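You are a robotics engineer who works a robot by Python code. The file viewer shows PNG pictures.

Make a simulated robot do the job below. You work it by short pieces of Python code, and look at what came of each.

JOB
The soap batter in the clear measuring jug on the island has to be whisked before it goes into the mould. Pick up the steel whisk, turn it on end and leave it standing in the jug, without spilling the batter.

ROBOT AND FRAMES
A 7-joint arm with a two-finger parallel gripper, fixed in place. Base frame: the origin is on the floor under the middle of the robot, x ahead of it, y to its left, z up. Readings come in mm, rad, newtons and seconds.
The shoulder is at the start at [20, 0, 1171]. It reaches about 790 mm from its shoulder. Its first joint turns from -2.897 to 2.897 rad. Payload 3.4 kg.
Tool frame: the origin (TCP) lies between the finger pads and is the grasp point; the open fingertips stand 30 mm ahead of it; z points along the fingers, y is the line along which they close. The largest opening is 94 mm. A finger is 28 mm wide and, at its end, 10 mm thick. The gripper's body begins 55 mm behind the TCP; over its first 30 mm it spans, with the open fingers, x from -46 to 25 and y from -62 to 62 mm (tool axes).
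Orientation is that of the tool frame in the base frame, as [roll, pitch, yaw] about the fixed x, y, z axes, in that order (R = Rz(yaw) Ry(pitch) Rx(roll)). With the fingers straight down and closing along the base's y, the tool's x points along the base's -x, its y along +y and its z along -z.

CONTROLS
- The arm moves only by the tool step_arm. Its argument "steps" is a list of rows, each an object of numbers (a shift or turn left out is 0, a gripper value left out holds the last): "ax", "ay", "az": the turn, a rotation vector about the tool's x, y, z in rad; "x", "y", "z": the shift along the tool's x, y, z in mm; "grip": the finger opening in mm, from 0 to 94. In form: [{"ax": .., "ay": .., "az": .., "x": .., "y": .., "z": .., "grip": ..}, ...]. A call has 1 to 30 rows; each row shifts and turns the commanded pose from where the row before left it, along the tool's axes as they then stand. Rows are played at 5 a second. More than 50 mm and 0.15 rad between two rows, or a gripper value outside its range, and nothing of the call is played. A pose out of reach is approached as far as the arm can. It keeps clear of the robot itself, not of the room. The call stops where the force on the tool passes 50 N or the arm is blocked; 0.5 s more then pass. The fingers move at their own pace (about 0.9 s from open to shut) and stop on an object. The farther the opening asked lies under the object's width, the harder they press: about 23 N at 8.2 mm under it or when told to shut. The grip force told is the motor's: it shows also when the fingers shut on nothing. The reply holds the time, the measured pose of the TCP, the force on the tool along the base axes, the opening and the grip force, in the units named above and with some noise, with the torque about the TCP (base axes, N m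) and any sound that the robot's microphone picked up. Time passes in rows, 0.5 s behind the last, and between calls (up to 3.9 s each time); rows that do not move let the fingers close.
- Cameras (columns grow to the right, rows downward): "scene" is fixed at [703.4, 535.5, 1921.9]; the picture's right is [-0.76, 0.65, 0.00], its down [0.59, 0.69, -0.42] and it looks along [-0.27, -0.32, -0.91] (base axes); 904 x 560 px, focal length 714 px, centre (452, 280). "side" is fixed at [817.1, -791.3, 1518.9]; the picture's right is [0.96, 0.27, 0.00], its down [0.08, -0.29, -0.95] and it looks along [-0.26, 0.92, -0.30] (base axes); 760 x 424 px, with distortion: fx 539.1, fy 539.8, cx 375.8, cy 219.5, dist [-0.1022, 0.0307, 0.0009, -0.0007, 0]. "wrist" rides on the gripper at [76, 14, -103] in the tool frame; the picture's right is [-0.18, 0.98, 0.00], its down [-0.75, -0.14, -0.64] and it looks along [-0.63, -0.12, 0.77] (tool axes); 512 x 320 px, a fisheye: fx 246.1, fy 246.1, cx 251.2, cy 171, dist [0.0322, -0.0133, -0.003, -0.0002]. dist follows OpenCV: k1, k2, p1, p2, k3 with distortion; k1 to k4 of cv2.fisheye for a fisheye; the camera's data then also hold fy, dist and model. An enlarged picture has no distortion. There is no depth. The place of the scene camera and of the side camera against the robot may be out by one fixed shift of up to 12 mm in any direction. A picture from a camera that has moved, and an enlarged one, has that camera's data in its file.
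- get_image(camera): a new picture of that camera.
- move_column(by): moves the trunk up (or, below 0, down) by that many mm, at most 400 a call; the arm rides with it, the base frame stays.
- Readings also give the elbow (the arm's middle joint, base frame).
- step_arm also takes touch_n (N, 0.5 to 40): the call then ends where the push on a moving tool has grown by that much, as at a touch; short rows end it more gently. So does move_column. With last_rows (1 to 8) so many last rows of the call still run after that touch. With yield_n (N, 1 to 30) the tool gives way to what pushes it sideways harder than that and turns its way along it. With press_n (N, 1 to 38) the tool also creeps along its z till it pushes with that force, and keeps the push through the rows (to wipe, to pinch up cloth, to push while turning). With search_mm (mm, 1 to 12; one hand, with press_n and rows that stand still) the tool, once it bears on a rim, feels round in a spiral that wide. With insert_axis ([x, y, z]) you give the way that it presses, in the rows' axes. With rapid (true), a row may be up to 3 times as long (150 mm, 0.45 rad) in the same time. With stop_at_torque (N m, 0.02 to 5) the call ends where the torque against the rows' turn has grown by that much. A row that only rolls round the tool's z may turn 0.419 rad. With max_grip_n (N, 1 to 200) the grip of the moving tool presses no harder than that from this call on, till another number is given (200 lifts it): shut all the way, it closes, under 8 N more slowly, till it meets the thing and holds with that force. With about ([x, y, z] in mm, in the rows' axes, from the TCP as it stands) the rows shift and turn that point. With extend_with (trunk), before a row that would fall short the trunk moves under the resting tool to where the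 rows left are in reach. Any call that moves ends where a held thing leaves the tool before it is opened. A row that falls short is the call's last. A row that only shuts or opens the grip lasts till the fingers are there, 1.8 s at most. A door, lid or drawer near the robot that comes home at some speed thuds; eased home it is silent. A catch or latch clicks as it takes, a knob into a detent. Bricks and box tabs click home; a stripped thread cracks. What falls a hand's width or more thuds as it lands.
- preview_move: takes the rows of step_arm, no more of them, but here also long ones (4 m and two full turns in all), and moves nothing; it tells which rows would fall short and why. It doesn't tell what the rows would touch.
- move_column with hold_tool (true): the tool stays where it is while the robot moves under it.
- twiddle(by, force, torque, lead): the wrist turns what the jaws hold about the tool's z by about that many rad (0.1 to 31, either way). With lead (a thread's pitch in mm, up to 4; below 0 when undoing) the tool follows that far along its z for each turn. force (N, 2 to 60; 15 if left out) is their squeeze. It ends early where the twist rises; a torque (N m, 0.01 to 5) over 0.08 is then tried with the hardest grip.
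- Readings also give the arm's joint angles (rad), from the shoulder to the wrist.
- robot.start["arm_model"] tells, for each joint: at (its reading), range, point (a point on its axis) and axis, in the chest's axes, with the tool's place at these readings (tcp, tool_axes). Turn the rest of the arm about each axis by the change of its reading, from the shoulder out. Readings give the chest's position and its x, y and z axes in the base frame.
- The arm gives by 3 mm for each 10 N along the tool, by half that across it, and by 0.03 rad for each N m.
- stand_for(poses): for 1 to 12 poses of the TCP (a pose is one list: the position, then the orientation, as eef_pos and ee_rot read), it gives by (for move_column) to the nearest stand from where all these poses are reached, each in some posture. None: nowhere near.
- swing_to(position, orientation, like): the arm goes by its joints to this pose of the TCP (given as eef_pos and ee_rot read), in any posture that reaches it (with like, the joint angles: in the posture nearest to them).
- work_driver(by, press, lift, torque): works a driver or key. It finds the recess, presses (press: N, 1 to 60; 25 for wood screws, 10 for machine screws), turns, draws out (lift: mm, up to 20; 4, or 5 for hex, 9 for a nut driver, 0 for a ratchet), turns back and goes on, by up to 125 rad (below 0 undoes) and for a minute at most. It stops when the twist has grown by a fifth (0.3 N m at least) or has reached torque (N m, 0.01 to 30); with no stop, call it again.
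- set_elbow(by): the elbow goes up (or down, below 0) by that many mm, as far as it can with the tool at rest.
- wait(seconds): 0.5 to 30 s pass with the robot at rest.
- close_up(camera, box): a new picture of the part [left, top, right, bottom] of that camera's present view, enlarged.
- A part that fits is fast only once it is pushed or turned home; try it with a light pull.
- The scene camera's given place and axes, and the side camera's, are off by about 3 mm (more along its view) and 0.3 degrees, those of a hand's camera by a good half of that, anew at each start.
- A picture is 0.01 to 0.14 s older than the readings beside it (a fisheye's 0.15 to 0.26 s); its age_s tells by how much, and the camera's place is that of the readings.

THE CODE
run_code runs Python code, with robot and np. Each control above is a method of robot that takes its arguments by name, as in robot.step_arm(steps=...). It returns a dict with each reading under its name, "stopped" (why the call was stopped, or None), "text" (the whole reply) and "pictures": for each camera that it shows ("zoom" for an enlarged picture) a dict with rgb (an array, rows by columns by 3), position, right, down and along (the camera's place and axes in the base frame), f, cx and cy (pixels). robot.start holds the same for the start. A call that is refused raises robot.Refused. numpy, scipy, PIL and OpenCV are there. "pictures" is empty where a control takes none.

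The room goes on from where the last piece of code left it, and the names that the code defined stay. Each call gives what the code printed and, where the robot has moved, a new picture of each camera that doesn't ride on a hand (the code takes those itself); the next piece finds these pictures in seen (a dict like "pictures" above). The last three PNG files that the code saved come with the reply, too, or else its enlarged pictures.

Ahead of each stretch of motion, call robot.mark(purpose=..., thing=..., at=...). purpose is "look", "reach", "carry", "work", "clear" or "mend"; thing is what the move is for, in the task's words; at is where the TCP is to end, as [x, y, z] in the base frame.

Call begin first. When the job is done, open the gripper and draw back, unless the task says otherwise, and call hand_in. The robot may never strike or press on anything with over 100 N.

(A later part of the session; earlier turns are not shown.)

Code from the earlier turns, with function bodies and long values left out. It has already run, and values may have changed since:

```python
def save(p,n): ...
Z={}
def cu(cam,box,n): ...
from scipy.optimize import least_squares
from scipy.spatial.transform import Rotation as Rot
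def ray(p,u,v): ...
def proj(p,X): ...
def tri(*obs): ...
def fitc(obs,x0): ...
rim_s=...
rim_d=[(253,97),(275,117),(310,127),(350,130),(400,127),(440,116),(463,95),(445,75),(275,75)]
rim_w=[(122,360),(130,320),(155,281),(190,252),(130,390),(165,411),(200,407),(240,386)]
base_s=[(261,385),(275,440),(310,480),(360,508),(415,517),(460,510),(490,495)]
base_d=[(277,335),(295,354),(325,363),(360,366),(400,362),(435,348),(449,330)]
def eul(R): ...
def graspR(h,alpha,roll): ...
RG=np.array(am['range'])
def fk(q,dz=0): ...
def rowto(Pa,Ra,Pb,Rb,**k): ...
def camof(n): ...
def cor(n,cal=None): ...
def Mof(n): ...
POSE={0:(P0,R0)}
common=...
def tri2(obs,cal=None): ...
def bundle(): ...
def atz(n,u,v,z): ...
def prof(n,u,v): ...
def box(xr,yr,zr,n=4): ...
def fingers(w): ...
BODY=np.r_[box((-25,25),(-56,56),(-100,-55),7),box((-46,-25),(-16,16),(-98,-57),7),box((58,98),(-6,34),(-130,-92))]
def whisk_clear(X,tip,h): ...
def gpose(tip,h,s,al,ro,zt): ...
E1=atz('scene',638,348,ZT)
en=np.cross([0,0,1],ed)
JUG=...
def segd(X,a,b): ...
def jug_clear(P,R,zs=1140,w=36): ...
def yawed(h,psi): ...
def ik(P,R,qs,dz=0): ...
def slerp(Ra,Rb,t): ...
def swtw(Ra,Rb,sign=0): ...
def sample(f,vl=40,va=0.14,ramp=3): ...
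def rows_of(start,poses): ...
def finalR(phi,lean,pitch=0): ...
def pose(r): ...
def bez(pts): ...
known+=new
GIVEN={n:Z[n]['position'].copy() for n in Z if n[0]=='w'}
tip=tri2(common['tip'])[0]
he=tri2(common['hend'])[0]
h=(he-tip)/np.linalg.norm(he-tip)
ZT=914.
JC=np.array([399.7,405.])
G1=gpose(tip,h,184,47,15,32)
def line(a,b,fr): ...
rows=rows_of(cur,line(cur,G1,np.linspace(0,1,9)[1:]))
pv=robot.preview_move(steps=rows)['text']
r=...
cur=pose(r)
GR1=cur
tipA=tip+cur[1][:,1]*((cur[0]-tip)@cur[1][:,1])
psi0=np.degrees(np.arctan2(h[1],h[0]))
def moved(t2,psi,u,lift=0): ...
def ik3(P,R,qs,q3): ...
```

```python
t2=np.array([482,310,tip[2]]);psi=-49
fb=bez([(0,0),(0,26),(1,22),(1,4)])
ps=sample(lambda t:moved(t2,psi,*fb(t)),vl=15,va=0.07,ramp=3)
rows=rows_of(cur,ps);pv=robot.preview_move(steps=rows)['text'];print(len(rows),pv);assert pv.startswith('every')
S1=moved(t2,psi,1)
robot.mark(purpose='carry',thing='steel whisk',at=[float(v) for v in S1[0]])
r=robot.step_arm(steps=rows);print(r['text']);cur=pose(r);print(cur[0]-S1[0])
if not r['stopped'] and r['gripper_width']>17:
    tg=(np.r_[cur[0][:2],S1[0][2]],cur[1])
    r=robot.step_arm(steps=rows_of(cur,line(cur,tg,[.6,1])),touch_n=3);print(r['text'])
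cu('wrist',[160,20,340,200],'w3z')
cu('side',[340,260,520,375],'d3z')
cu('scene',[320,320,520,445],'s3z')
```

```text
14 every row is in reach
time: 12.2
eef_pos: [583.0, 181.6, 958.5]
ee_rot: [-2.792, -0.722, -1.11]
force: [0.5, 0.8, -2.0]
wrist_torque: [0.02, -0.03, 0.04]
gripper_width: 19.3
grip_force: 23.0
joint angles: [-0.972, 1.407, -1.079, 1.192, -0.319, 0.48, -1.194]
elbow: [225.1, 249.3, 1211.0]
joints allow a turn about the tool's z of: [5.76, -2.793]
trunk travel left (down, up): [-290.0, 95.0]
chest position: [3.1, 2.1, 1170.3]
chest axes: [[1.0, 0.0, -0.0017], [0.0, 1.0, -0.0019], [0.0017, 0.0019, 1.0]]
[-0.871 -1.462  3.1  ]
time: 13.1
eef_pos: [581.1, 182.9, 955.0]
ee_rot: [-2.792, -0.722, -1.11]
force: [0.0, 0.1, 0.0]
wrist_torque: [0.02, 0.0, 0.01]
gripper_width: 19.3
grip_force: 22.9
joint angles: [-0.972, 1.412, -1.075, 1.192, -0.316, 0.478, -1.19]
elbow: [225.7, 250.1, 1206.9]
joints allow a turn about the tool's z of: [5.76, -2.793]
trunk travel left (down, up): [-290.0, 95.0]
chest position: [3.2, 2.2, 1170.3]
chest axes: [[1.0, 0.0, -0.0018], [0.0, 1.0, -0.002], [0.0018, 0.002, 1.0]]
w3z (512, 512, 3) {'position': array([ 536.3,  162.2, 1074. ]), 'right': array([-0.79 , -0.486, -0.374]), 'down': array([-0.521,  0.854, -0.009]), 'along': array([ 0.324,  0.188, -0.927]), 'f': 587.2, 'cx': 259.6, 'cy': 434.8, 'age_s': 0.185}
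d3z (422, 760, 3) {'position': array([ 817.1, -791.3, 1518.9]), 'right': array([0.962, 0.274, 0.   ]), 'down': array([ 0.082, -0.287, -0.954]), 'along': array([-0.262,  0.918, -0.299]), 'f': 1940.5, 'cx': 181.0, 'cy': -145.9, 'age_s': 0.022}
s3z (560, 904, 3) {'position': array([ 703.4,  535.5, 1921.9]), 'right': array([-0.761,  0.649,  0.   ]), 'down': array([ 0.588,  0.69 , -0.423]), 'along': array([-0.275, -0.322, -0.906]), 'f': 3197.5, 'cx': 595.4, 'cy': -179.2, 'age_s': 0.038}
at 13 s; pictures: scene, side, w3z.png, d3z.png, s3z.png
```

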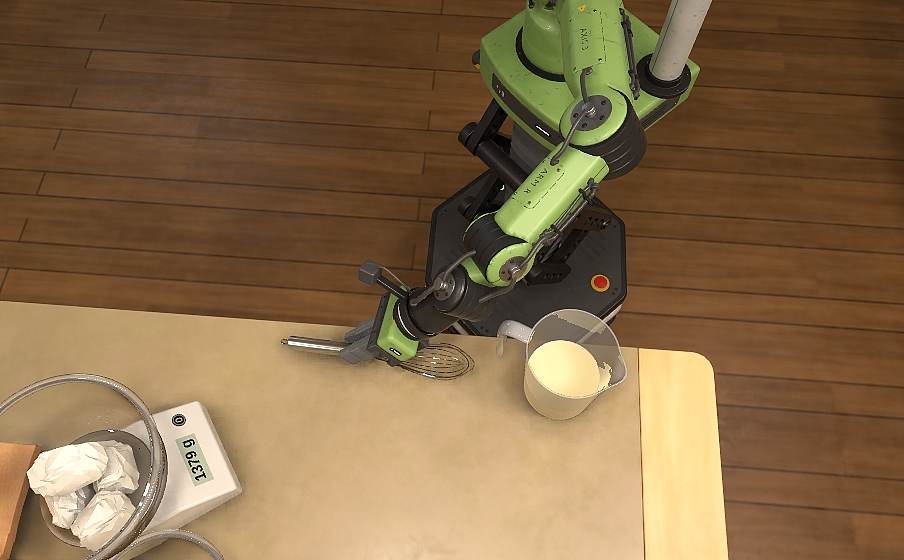

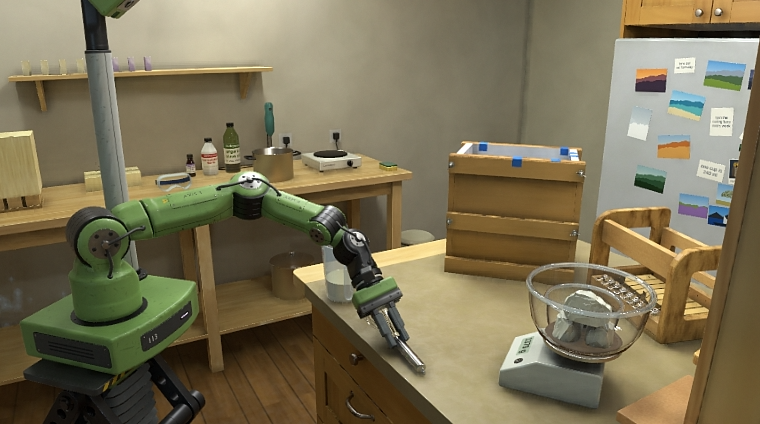

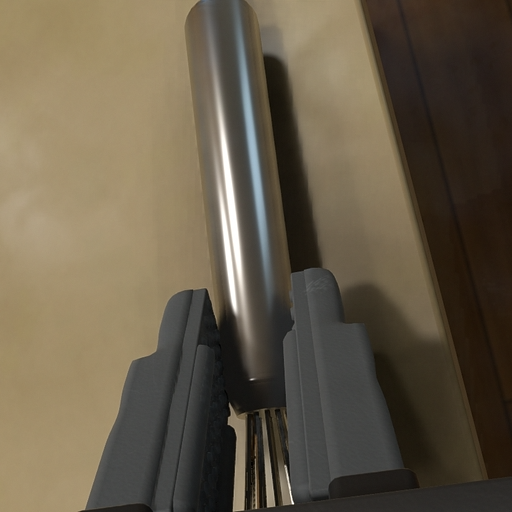

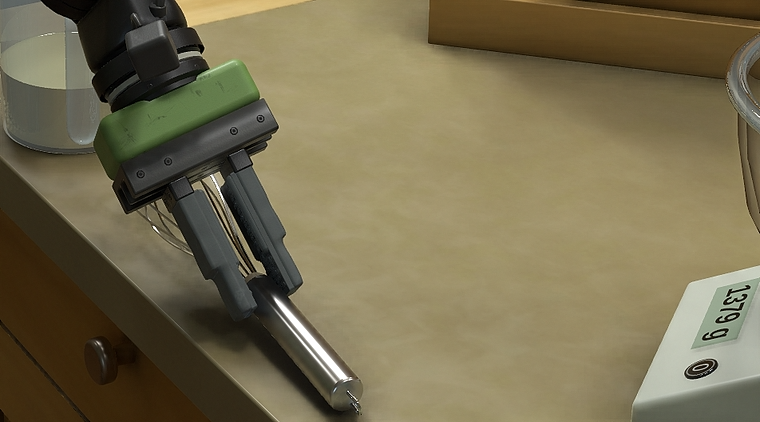

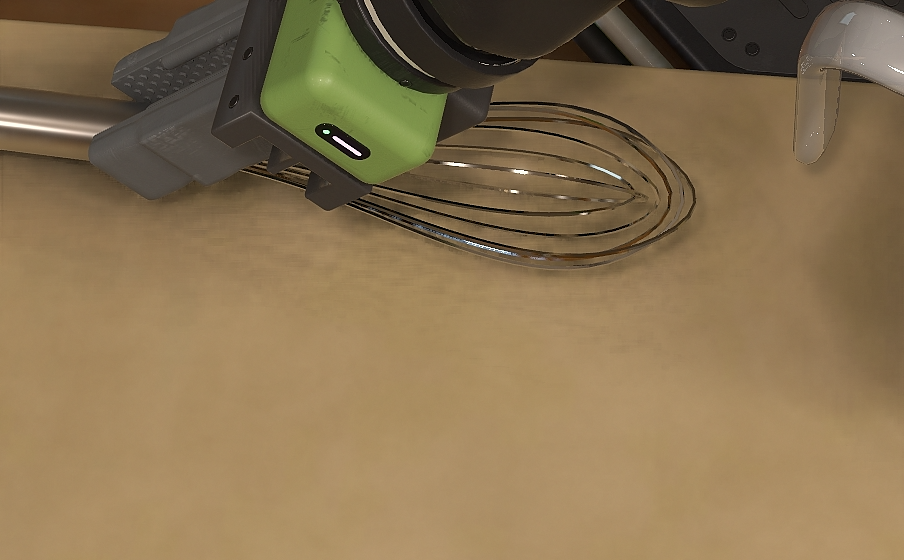

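```python
cur=pose(r)
def campose(n=4):
    o=[]
    for i in range(n):
        g=robot.get_image(camera='wrist');o.append(g['pictures']['wrist']['position'])
    return np.array(o),g
o,g=campose();print(g.keys());print(o-cur[1]@[76,14,-103],cur[0]);print(Z['w2z']['position']-GR1[1]@[76,14,-103],GR1[0])
cu('scene',[265,300,415,393],'s3y')
cu('side',[350,310,475,380],'d3y')
```

```text
dict_keys(['stopped', 'text', 'taken', 'pictures'])
[[581.347 180.379 954.747]
 [581.347 180.379 954.747]
 [581.347 180.379 954.747]
 [581.347 180.379 954.747]] [581.1 182.9 955. ]
[674.536 278.62  952.24 ] [674.3 278.7 955.4]
s3y (560, 904, 3) {'position': array([ 703.4,  535.5, 1921.9]), 'right': array([-0.761,  0.649,  0.   ]), 'down': array([ 0.588,  0.69 , -0.423]), 'along': array([-0.275, -0.322, -0.906]), 'f': 4297.7, 'cx': 1126.4, 'cy': -120.4, 'age_s': 0.038}
d3y (422, 760, 3) {'position': array([ 817.1, -791.3, 1518.9]), 'right': array([0.962, 0.274, 0.   ]), 'down': array([ 0.082, -0.287, -0.954]), 'along': array([-0.262,  0.918, -0.299]), 'f': 3176.8, 'cx': 160.4, 'cy': -534.1, 'age_s': 0.022}
at 13 s; pictures: s3y.png, d3y.png
```

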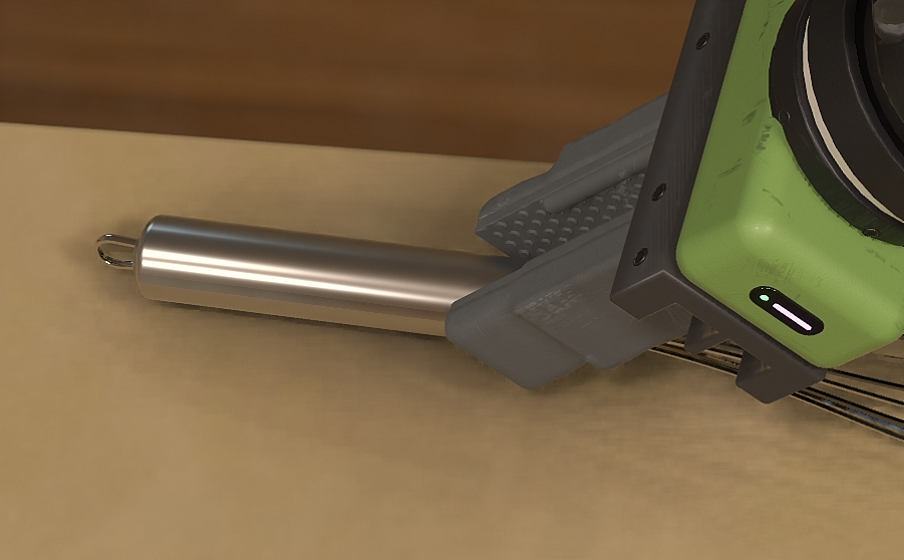

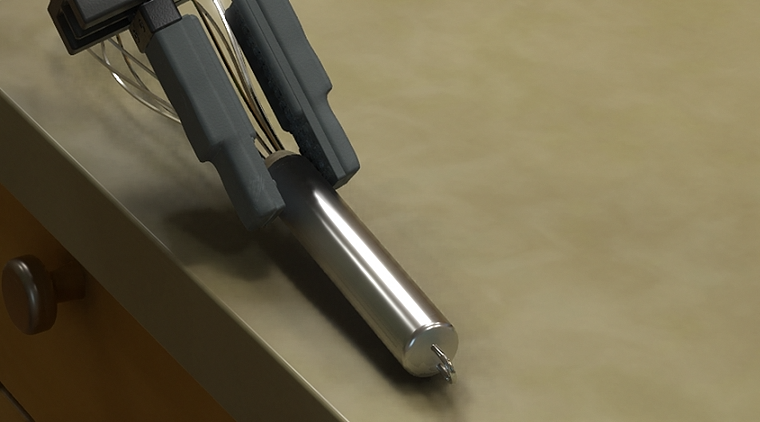

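```python
he2,e=tri2([('s3y',138,255),('d3y',435,354)]);print(he2,e)
tp2=atz('s3z',696,198,tip[2]);print(tp2,np.linalg.norm(tp2-he2))
c1,e=tri2([('s3y',475,231),('d3y',286,206)]);print(c1,e,'TCP from corner',c1-cur[1]@[13.8,9.7,30],cur[0])
print(proj(cor('d3y'),cur[0]+cur[1]@[13.8,-9.7,30]),(334,189))
h2=(he2-tp2)/np.linalg.norm(he2-tp2);print(h2,np.degrees(np.arctan2(h2[1],h2[0])),cur[1].T@h2)
Pv=c1-cur[1]@[13.8,9.7,30]
print('axis in tool',cur[1].T@(tp2+184*h2-Pv),cur[1].T@(tp2+184*h2-cur[0]))
for s,al,ro,zt in[(219,10,10.5,24),(219,10,10.5,23),(218,9,10.5,23)]:
    G2=gpose(tp2,h2,s,al,ro,zt);print(G2[0],np.linalg.norm(G2[0]-205*G2[1][:,2]-[21,1,1169]),(fingers(32)@G2[1].T+G2[0])[:,2].min()-ZT)
```

```text
[660.434 100.735 927.265] [ 0.588  0.069 -0.058 -0.588 -0.069  0.058]
[477.916 308.521 943.384] 277.03394034437
[596.21  154.732 940.9  ] [-0.104 -0.014  0.017  0.104  0.014 -0.017] TCP from corner [581.305 182.143 955.426] [581.1 182.9 955. ]
[334.158 181.943] (334, 189)
[ 0.659 -0.75  -0.058] -48.70393969013322 [ 0.686 -0.008  0.728]
axis in tool [-1.265 -0.151 31.132] [-0.406  0.058 31.257]
[617.11  143.53  954.084] 569.3811385879649 4.4665913039279985
[617.323 143.561 953.107] 569.6202716573339 3.4898111359279937
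[616.918 144.003 953.208] 570.8701462914762 3.774114918275586
at 13 s; pictures: none, as the robot has not moved
```

```python
h2=yawed(h,-48.7);t2=tp2.copy()
cur=((cur[0]+Pv)/2,cur[1])
G2=gpose(t2,h2,220,9,10.5,23)
ft=np.array([0,0,30.]);A=cur[0]+cur[1]@ft;B=G2[0]+G2[1]@ft;nn=graspR(h2,0,12)[:,2]
fp=bez([A,A-9*nn,B-14*nn,B-4*nn])
def f(t):
    R=slerp(cur[1],G2[1],t);return fp(t)-R@ft,R
ps=sample(f,vl=12,va=0.08,ramp=3)
print([round((fingers(34)@R.T+P)[:,2].min()-ZT,1) for P,R in ps])
rows=[dict(grip=34)]+rows_of(cur,ps);pv=robot.preview_move(steps=rows)['text'];print(len(rows),pv);assert pv.startswith('every')
robot.mark(purpose='reach',thing='steel whisk',at=[float(v) for v in G2[0]])
r=robot.step_arm(steps=rows);print(r['text']);cur=pose(r);print(cur[0]-ps[-1][0],Rot.from_matrix(G2[1].T@cur[1]).as_rotvec())
def cuw(box,n):
    p=cu('wrist',box,n);Z[n]=dict(p,position=cur[0]+cur[1]@[76,14,-103])
cuw([160,50,340,230],'w4z')
cu('side',[350,310,475,380],'d4y')
cu('scene',[265,300,415,393],'s4y')
```

```text
[np.float64(4.8), np.float64(6.5), np.float64(8.5), np.float64(10.3), np.float64(11.4), np.float64(11.6), np.float64(11.2), np.float64(10.3), np.float64(8.8), np.float64(7.5), np.float64(6.6), np.float64(6.1)]
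13 every row is in reach
time: 16.6
eef_pos: [618.6, 139.6, 957.0]
ee_rot: [-2.963, -0.084, -0.878]
force: [-0.6, 0.4, 0.1]
wrist_torque: [-0.01, -0.06, 0.03]
gripper_width: 34.5
grip_force: 0.0
joint angles: [-0.199, 1.415, -0.25, 0.375, -0.576, 1.077, -1.539]
elbow: [338.1, 55.1, 1188.7]
joints allow a turn about the tool's z of: [5.585, -1.396]
trunk travel left (down, up): [-290.0, 95.0]
chest position: [2.9, 1.3, 1171.0]
chest axes: [[1.0, -0.0001, -0.0022], [0.0001, 1.0, -0.0013], [0.0022, 0.0013, 1.0]]
[ 0.773 -2.13   1.4  ] [-0.005 -0.006  0.   ]
w4z (512, 512, 3) {'position': array([ 638. ,   66.5, 1061.9]), 'right': array([-0.851, -0.488, -0.193]), 'down': array([-0.498,  0.634,  0.591]), 'along': array([-0.166,  0.599, -0.783]), 'f': 618.3, 'cx': 259.5, 'cy': 349.3, 'age_s': 0.171}
d4y (422, 760, 3) {'position': array([ 817.1, -791.3, 1518.9]), 'right': array([0.962, 0.274, 0.   ]), 'down': array([ 0.082, -0.287, -0.954]), 'along': array([-0.262,  0.918, -0.299]), 'f': 3176.8, 'cx': 160.4, 'cy': -534.1, 'age_s': 0.042}
s4y (560, 904, 3) {'position': array([ 703.4,  535.5, 1921.9]), 'right': array([-0.761,  0.649,  0.   ]), 'down': array([ 0.588,  0.69 , -0.423]), 'along': array([-0.275, -0.322, -0.906]), 'f': 4297.7, 'cx': 1126.4, 'cy': -120.4, 'age_s': 0.025}
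at 17 s; pictures: scene, side, w4z.png, d4y.png, s4y.png
```

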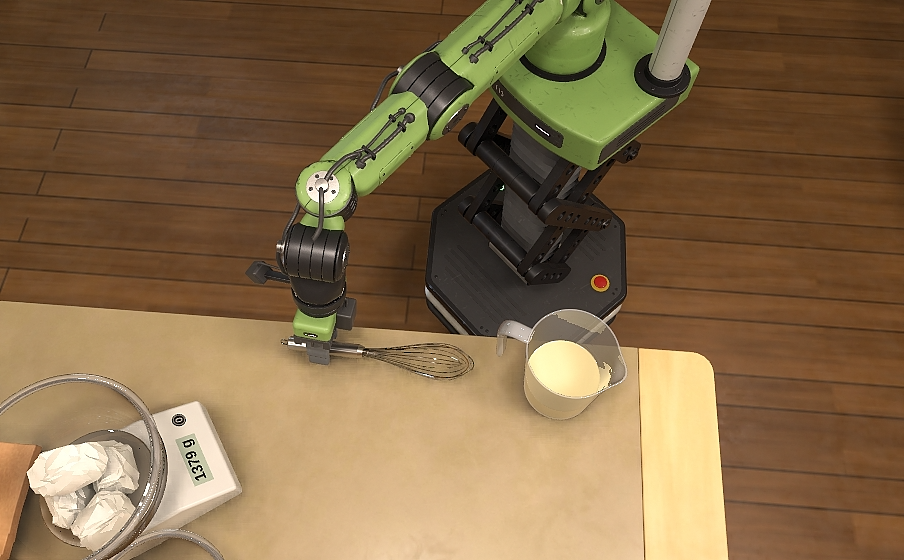

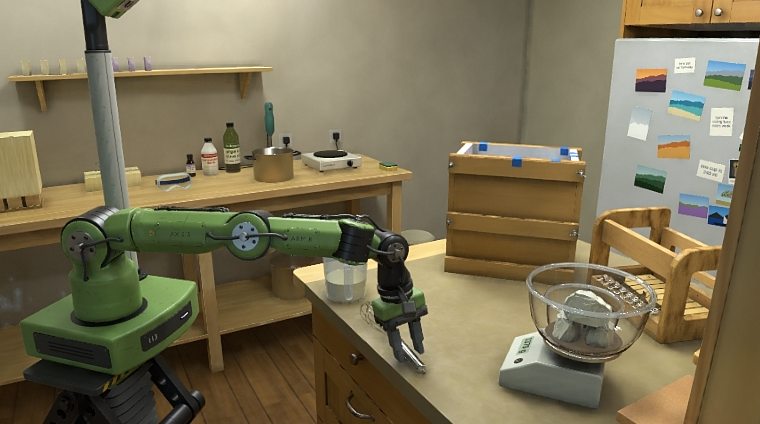

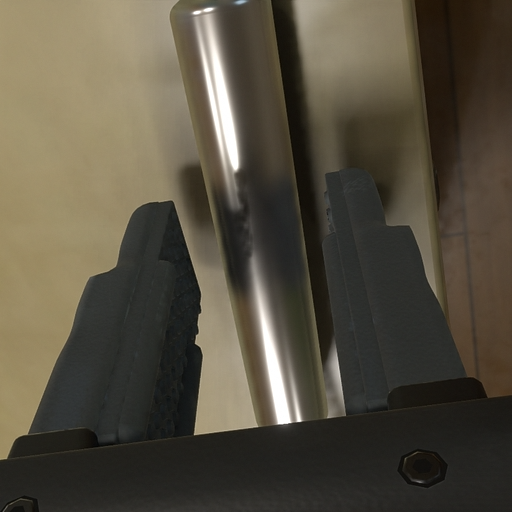

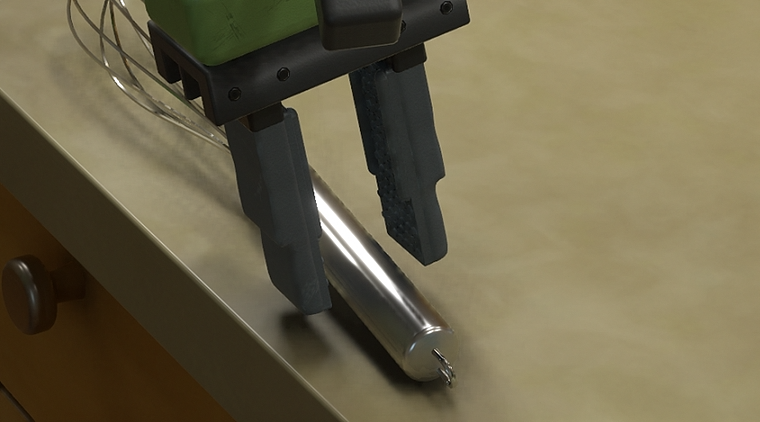

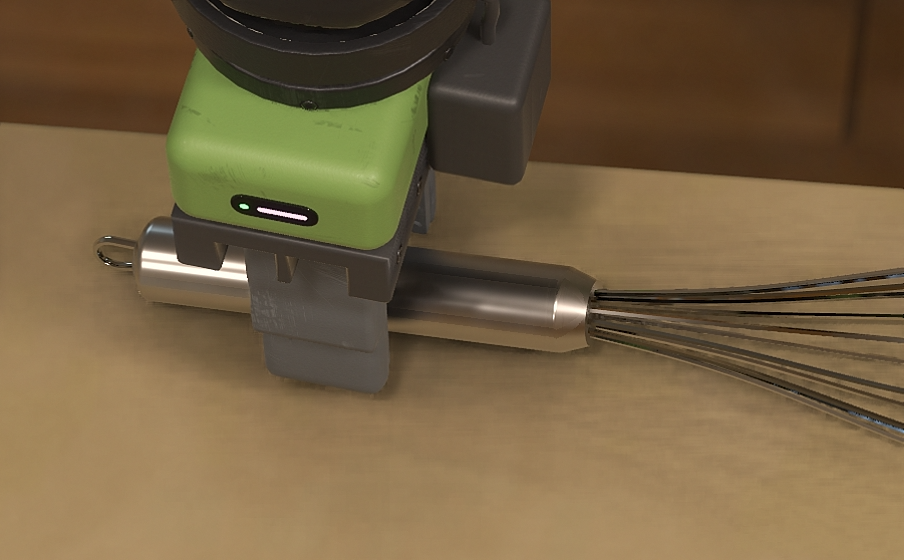

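```python
he2,e=tri2([('s4y',136,257),('d4y',436,358)]);print(he2,e,t2+h2*276)
for uv in [((203,178),(292,160)),((245,370),(319,355))]:
    d=sum(ray(cor('w4z'),*p)[1] for p in uv);o=cor('w4z')['position'];oT=cur[1].T@(o-cur[0]);dT=cur[1].T@d
    print(oT+dT*(28-oT[2])/dT[2])
print(cur[1].T@(G2[0]-cur[0]))
d=cur[1].T@(G2[0]-cur[0])
r=robot.step_arm(steps=[dict(y=float(d[1])/2,z=2.4)]*2,touch_n=3);print(r['text'])
if not r['stopped']:
    r=robot.step_arm(steps=[dict(grip=0)]);print(r['text'])
cur=pose(r)
cuw([160,50,340,230],'w5z')
cu('side',[345,295,490,380],'d5y')
cu('scene',[270,290,490,420],'s5y')
```

```text
[660.965 100.323 926.099] [ 0.673  0.078 -0.066 -0.673 -0.078  0.066] [659.696 101.605 925.557]
[18.462  0.489 28.   ]
[-38.751  -1.083  28.   ]
[-2.845 -0.662  5.285]
time: 18.2
eef_pos: [620.8, 140.1, 952.2]
ee_rot: [-2.963, -0.086, -0.878]
force: [0.2, 0.9, -1.1]
wrist_torque: [-0.04, 0.02, 0.0]
gripper_width: 34.5
grip_force: 0.1
joint angles: [-0.202, 1.429, -0.246, 0.367, -0.559, 1.075, -1.552]
elbow: [339.3, 56.7, 1184.5]
joints allow a turn about the tool's z of: [5.585, -1.396]
trunk travel left (down, up): [-290.0, 95.0]
chest position: [2.9, 1.2, 1171.0]
chest axes: [[1.0, 0.0, -0.0023], [0.0, 1.0, -0.0012], [0.0023, 0.0012, 1.0]]
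time: 18.9
eef_pos: [619.8, 141.2, 952.5]
ee_rot: [-2.965, -0.086, -0.878]
force: [-0.4, -0.3, 0.8]
mean force: [0.12, -0.16, 0.51]
wrist_torque: [0.01, -0.04, 0.02]
gripper_width: 19.5
grip_force: 23.3
joint angles: [-0.202, 1.429, -0.241, 0.363, -0.552, 1.08, -1.557]
elbow: [339.4, 58.1, 1183.5]
joints allow a turn about the tool's z of: [5.585, -1.396]
trunk travel left (down, up): [-290.0, 95.0]
chest position: [2.8, 1.1, 1171.0]
chest axes: [[1.0, 0.0, -0.0022], [0.0, 1.0, -0.0011], [0.0022, 0.0011, 1.0]]
w5z (512, 512, 3) {'position': array([ 637.4,   68.6, 1056.4]), 'right': array([-0.851, -0.489, -0.191]), 'down': array([-0.498,  0.636,  0.589]), 'along': array([-0.167,  0.596, -0.785]), 'f': 618.3, 'cx': 259.5, 'cy': 349.3, 'age_s': 0.196}
d5y (422, 760, 3) {'position': array([ 817.1, -791.3, 1518.9]), 'right': array([0.962, 0.274, 0.   ]), 'down': array([ 0.082, -0.287, -0.954]), 'along': array([-0.262,  0.918, -0.299]), 'f': 2618.5, 'cx': 174.1, 'cy': -367.0, 'age_s': 0.034}
s5y (560, 904, 3) {'position': array([ 703.4,  535.5, 1921.9]), 'right': array([-0.761,  0.649,  0.   ]), 'down': array([ 0.588,  0.69 , -0.423]), 'along': array([-0.275, -0.322, -0.906]), 'f': 2932.8, 'cx': 747.9, 'cy': -28.2, 'age_s': 0.049}
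at 19 s; pictures: scene, side, w5z.png, d5y.png, s5y.png
```

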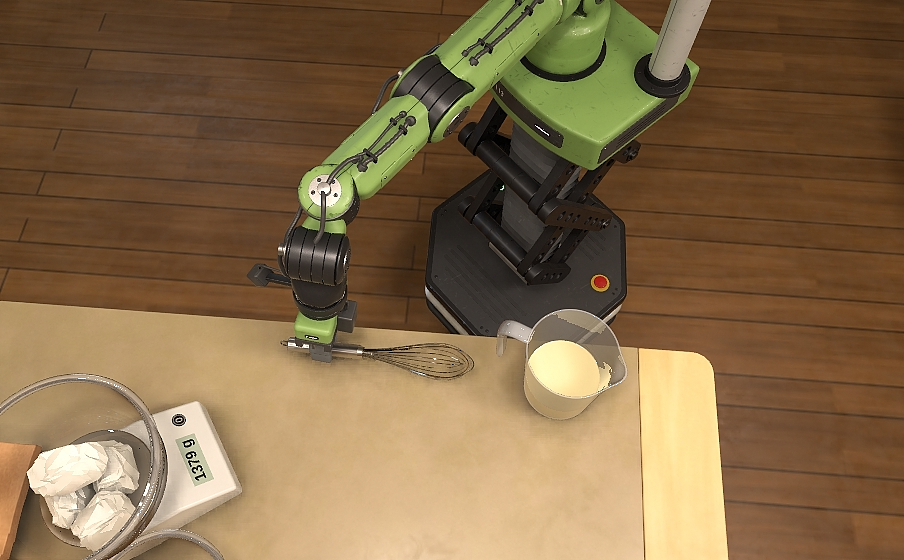

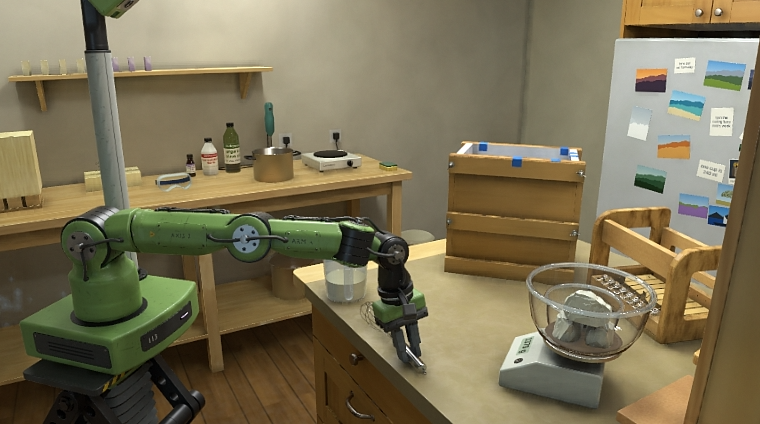

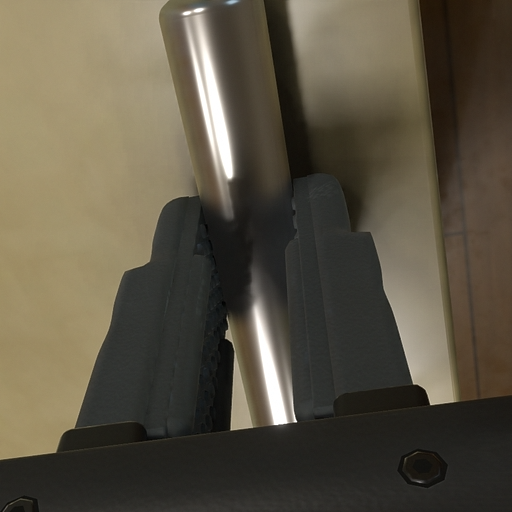

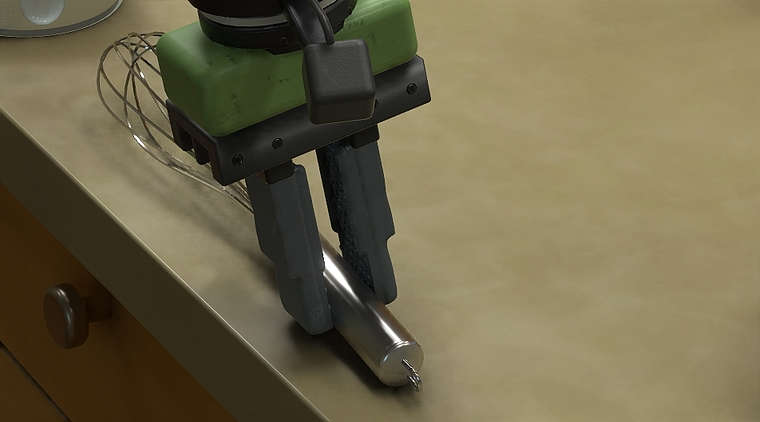

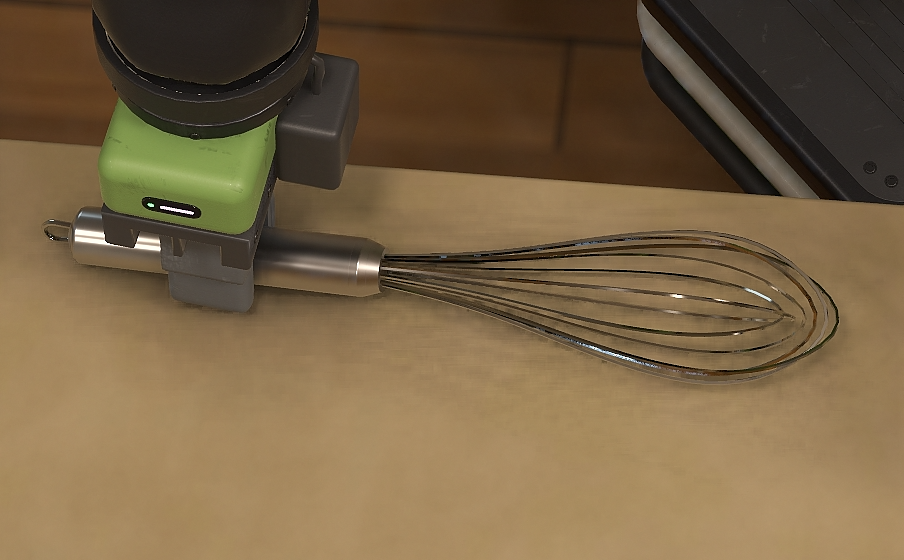

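```python
cur=(np.array([620.1,140.8,952.4]),cur[1])
t2=atz('s5y',839,317,943.4);h2=(he2-t2)/np.linalg.norm(he2-t2)
tipT=cur[1].T@(t2-cur[0]);hT=cur[1].T@h2;print(t2,tipT,hT)
RF=finalR(35,14.5,3);hh=RF@hT;ee=np.r_[hh[:2]/np.linalg.norm(hh[:2]),0];print(hh,np.degrees(np.arccos(hh[2])),ee)
tU=np.r_[JC,1092]-12*ee
ftip=bez([t2,t2+[0,-22,70],np.array([455,335,1150.]),tU+[0,0,45],tU])
ang=bez([0,0.02,.65,1,1])
def f(t):
    R=slerp(cur[1],RF,float(ang(t)));return ftip(t)-R@tipT,R
ps=sample(f,vl=34,va=0.125,ramp=3)
q=np.array(r['joint angles'])
for P,R in ps:
    q[3]=max(q[3],.7);q,e=ik(P,R,q)
    print(P.round(),(P+R@tipT).round(),round(np.linalg.norm(P-205*R[:,2]-[21,1,1170])),round(whisk_clear(JUG,P+R@tipT,R@hT)),jug_clear(P,R,1170).min().round(),q.round(2))
rows=rows_of(cur,ps);FIN=(np.r_[JC,918]+4*ee-RF@tipT,RF)
print(len(rows),robot.preview_move(steps=rows+rows_of(ps[-1],[FIN,(FIN[0]-60*RF[:,2]+[0,0,30],RF)]))['text'])
```

```text
[478.044 308.048 943.4  ] [-219.383    0.713  -10.163] [ 0.989 -0.003  0.151]
[ 0.223 -0.143  0.964] 15.346482555333775 [ 0.841 -0.541  0.   ]
[621. 139. 960.] [478. 306. 950.] 574 33 192.0 [-0.23  1.33 -0.    0.57 -0.    1.03 -2.04]
[622. 139. 977.] [477. 304. 963.] 571 32 193.0 [-0.23  1.28 -0.    0.64  0.    1.   -2.06]
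[ 624.  143. 1001.] [476. 303. 979.] 565 30 193.0 [-0.24  1.2  -0.    0.73  0.02  0.94 -2.1 ]
[ 627.  150. 1032.] [474. 304. 998.] 557 27 191.0 [-0.26  1.1  -0.    0.84  0.04  0.85 -2.15]
[ 627.  161. 1063.] [ 471.  307. 1015.] 548 23 189.0 [-0.28  1.01 -0.    0.94  0.07  0.76 -2.19]
[ 626.  172. 1094.] [ 468.  311. 1030.] 538 21 189.0 [-0.31  0.93 -0.    1.03  0.08  0.67 -2.23]
[ 623.  186. 1123.] [ 464.  315. 1044.] 528 15 191.0 [-0.34  0.85 -0.    1.11  0.1   0.58 -2.27]
[ 617.  200. 1152.] [ 460.  321. 1057.] 517 16 194.0 [-0.37  0.77 -0.    1.2   0.12  0.48 -2.31]
[ 609.  215. 1180.] [ 456.  327. 1069.] 506 19 196.0 [-0.41  0.7  -0.    1.28  0.13  0.38 -2.35]
[ 598.  230. 1206.] [ 451.  333. 1080.] 494 26 200.0 [-0.44  0.63 -0.    1.36  0.15  0.27 -2.39]
[ 585.  247. 1231.] [ 445.  340. 1090.] 481 34 204.0 [-0.48  0.57 -0.    1.44  0.17  0.16 -2.42]
[ 570.  263. 1255.] [ 440.  348. 1099.] 468 38 209.0 [-0.53  0.51  0.    1.52  0.19  0.05 -2.46]
[ 551.  280. 1276.] [ 433.  356. 1107.] 453 43 215.0 [-0.58  0.45  0.    1.6   0.21 -0.07 -2.5 ]
[ 530.  297. 1294.] [ 426.  365. 1113.] 438 49 220.0 [-0.63  0.4   0.    1.68  0.23 -0.19 -2.53]
[ 507.  314. 1309.] [ 419.  375. 1117.] 423 56 221.0 [-0.69  0.37  0.    1.77  0.25 -0.32 -2.56]
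[ 482.  330. 1319.] [ 411.  385. 1119.] 406 63 221.0 [-0.75  0.34  0.    1.85  0.29 -0.46 -2.59]
[ 455.  347. 1324.] [ 402.  397. 1117.] 389 70 218.0 [-0.82  0.32  0.    1.93  0.33 -0.61 -2.61]
[ 434.  359. 1321.] [ 395.  405. 1110.] 375 72 211.0 [-0.87  0.33  0.    1.99  0.39 -0.73 -2.6 ]
[ 422.  365. 1312.] [ 390.  411. 1100.] 365 61 200.0 [-0.91  0.35  0.    2.04  0.45 -0.82 -2.56]
[ 420.  366. 1305.] [ 390.  411. 1092.] 361 55 192.0 [-0.92  0.37  0.    2.05  0.47 -0.85 -2.54]
20 every row is in reach
at 19 s; pictures: scene, side
```

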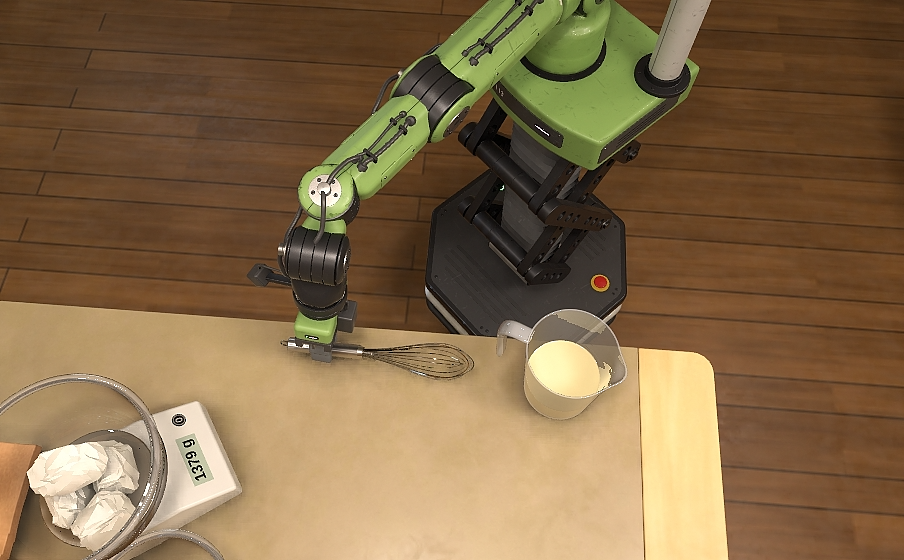

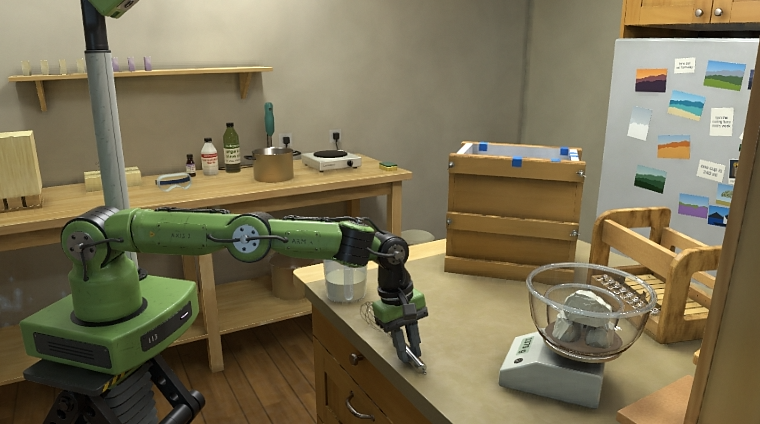

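```python
ftip=bez([t2,t2+[0,-25,75],np.array([510,320,1160.]),tU+[0,0,45],tU])
ang=bez([0,0.04,.7,1,1])
ps=sample(f,vl=32,va=0.115,ramp=3)
cl=min(whisk_clear(JUG,P+R@tipT,R@hT) for P,R in ps);print(cl,[round(np.linalg.norm(P-205*R[:,2]-[21,1,1170])) for P,R in ps])
rows=rows_of(cur,ps)
pv=robot.preview_move(steps=rows+rows_of(ps[-1],[FIN]))['text'];print(len(rows),pv);assert pv.startswith('every') and cl>28
robot.mark(purpose='carry',thing='steel whisk',at=[float(v) for v in FIN[0]])
r=robot.step_arm(steps=rows);print(r['text']);cur=pose(r);UP=ps[-1];print(cur[0]-UP[0],Rot.from_matrix(RF.T@cur[1]).as_rotvec())
cuw([160,50,340,230],'w6z')
cu('side',[270,95,450,310],'d6y')
cu('scene',[450,250,670,430],'s6y')
```

```text
31.283996095119555 [574, 572, 568, 562, 556, 549, 541, 532, 522, 511, 499, 485, 471, 456, 439, 423, 405, 387, 374, 365, 361]
21 every row is in reach
time: 21.7
eef_pos: [634.9, 184.1, 1132.9]
ee_rot: [-2.659, -0.431, -0.701]
force: [-0.3, 0.2, -0.5]
wrist_torque: [-0.04, -0.01, 0.02]
gripper_width: 0.0
grip_force: 17.1
joint angles: [-0.511, 0.915, -0.606, 1.025, -0.492, 0.532, -1.855]
elbow: [269.8, 117.2, 1343.5]
joints allow a turn about the tool's z of: [6.283, -2.443]
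trunk travel left (down, up): [-291.0, 95.0]
chest position: [2.5, 1.5, 1170.7]
chest axes: [[1.0, 0.0, -0.0018], [0.0, 1.0, -0.0015], [0.0018, 0.0015, 1.0]]
stopped in row 8: the held thing left the tool; the commanded pose is now the measured one
[ 214.985 -182.397 -171.914] [-0.839 -0.662  0.67 ]
w6z (512, 512, 3) {'position': array([ 621.1,  116.5, 1240.8]), 'right': array([-0.542, -0.681, -0.493]), 'down': array([-0.838,  0.48 ,  0.258]), 'along': array([ 0.061,  0.553, -0.831]), 'f': 618.3, 'cx': 259.5, 'cy': 349.3, 'age_s': 0.165}
d6y (422, 760, 3) {'position': array([ 817.1, -791.3, 1518.9]), 'right': array([0.962, 0.274, 0.   ]), 'down': array([ 0.082, -0.287, -0.954]), 'along': array([-0.262,  0.918, -0.299]), 'f': 1049.8, 'cx': 411.0, 'cy': 244.4, 'age_s': 0.036}
s6y (560, 904, 3) {'position': array([ 703.4,  535.5, 1921.9]), 'right': array([-0.761,  0.649,  0.   ]), 'down': array([ 0.588,  0.69 , -0.423]), 'along': array([-0.275, -0.322, -0.906]), 'f': 2220.5, 'cx': 116.0, 'cy': 93.3, 'age_s': 0.052}
at 22 s; pictures: scene, side, w6z.png, d6y.png, s6y.png
```

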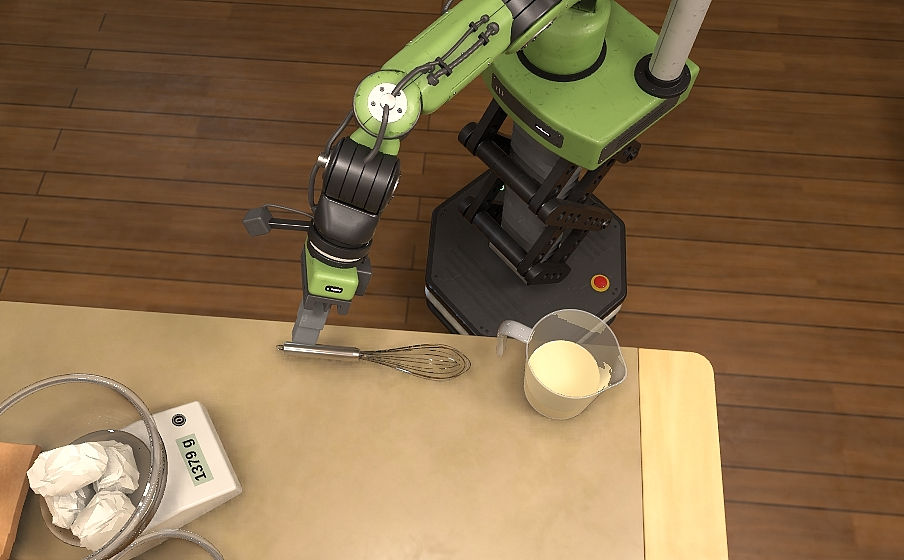

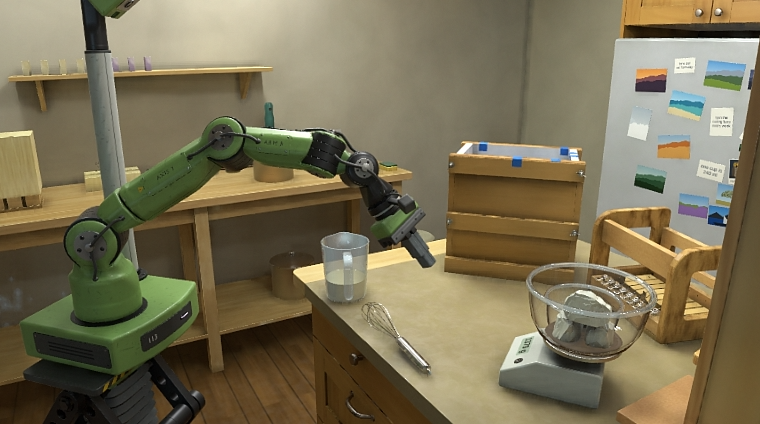

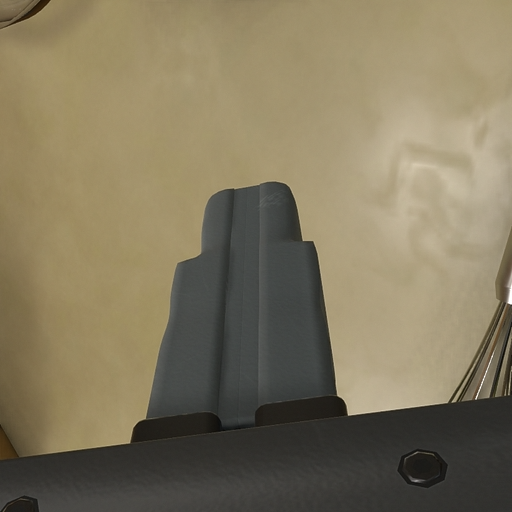

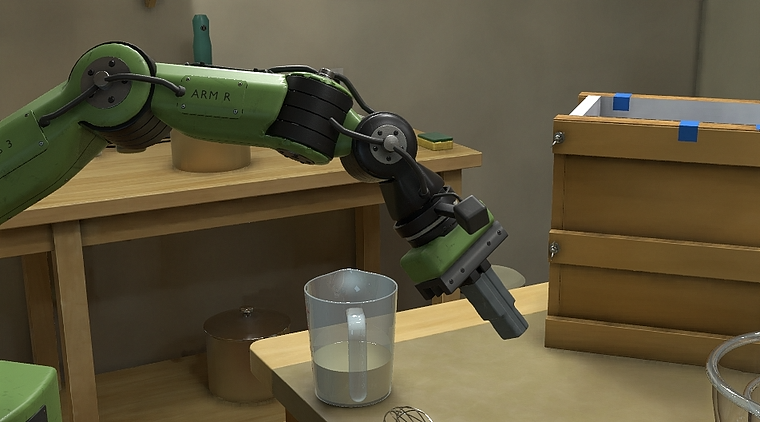

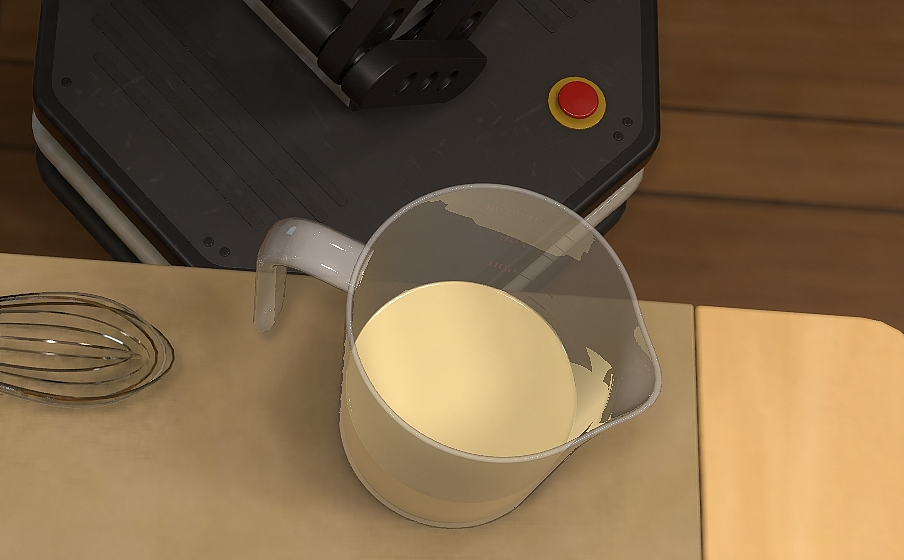

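```python
cu('side',[345,295,490,380],'d7y')
cu('scene',[265,290,485,420],'s7y')
cuw([300,30,460,200],'w7z')
```

```text
d7y (422, 760, 3) {'position': array([ 817.1, -791.3, 1518.9]), 'right': array([0.962, 0.274, 0.   ]), 'down': array([ 0.082, -0.287, -0.954]), 'along': array([-0.262,  0.918, -0.299]), 'f': 2618.5, 'cx': 174.1, 'cy': -367.0, 'age_s': 0.036}
s7y (560, 904, 3) {'position': array([ 703.4,  535.5, 1921.9]), 'right': array([-0.761,  0.649,  0.   ]), 'down': array([ 0.588,  0.69 , -0.423]), 'along': array([-0.275, -0.322, -0.906]), 'f': 2932.8, 'cx': 768.4, 'cy': -28.2, 'age_s': 0.052}
w7z (512, 512, 3) {'position': array([ 621.1,  116.5, 1240.8]), 'right': array([-0.542, -0.681, -0.493]), 'down': array([-0.838,  0.48 ,  0.258]), 'along': array([ 0.061,  0.553, -0.831]), 'f': 460.3, 'cx': -92.9, 'cy': 424.4, 'age_s': 0.165}
at 22 s; pictures: d7y.png, s7y.png, w7z.png
```

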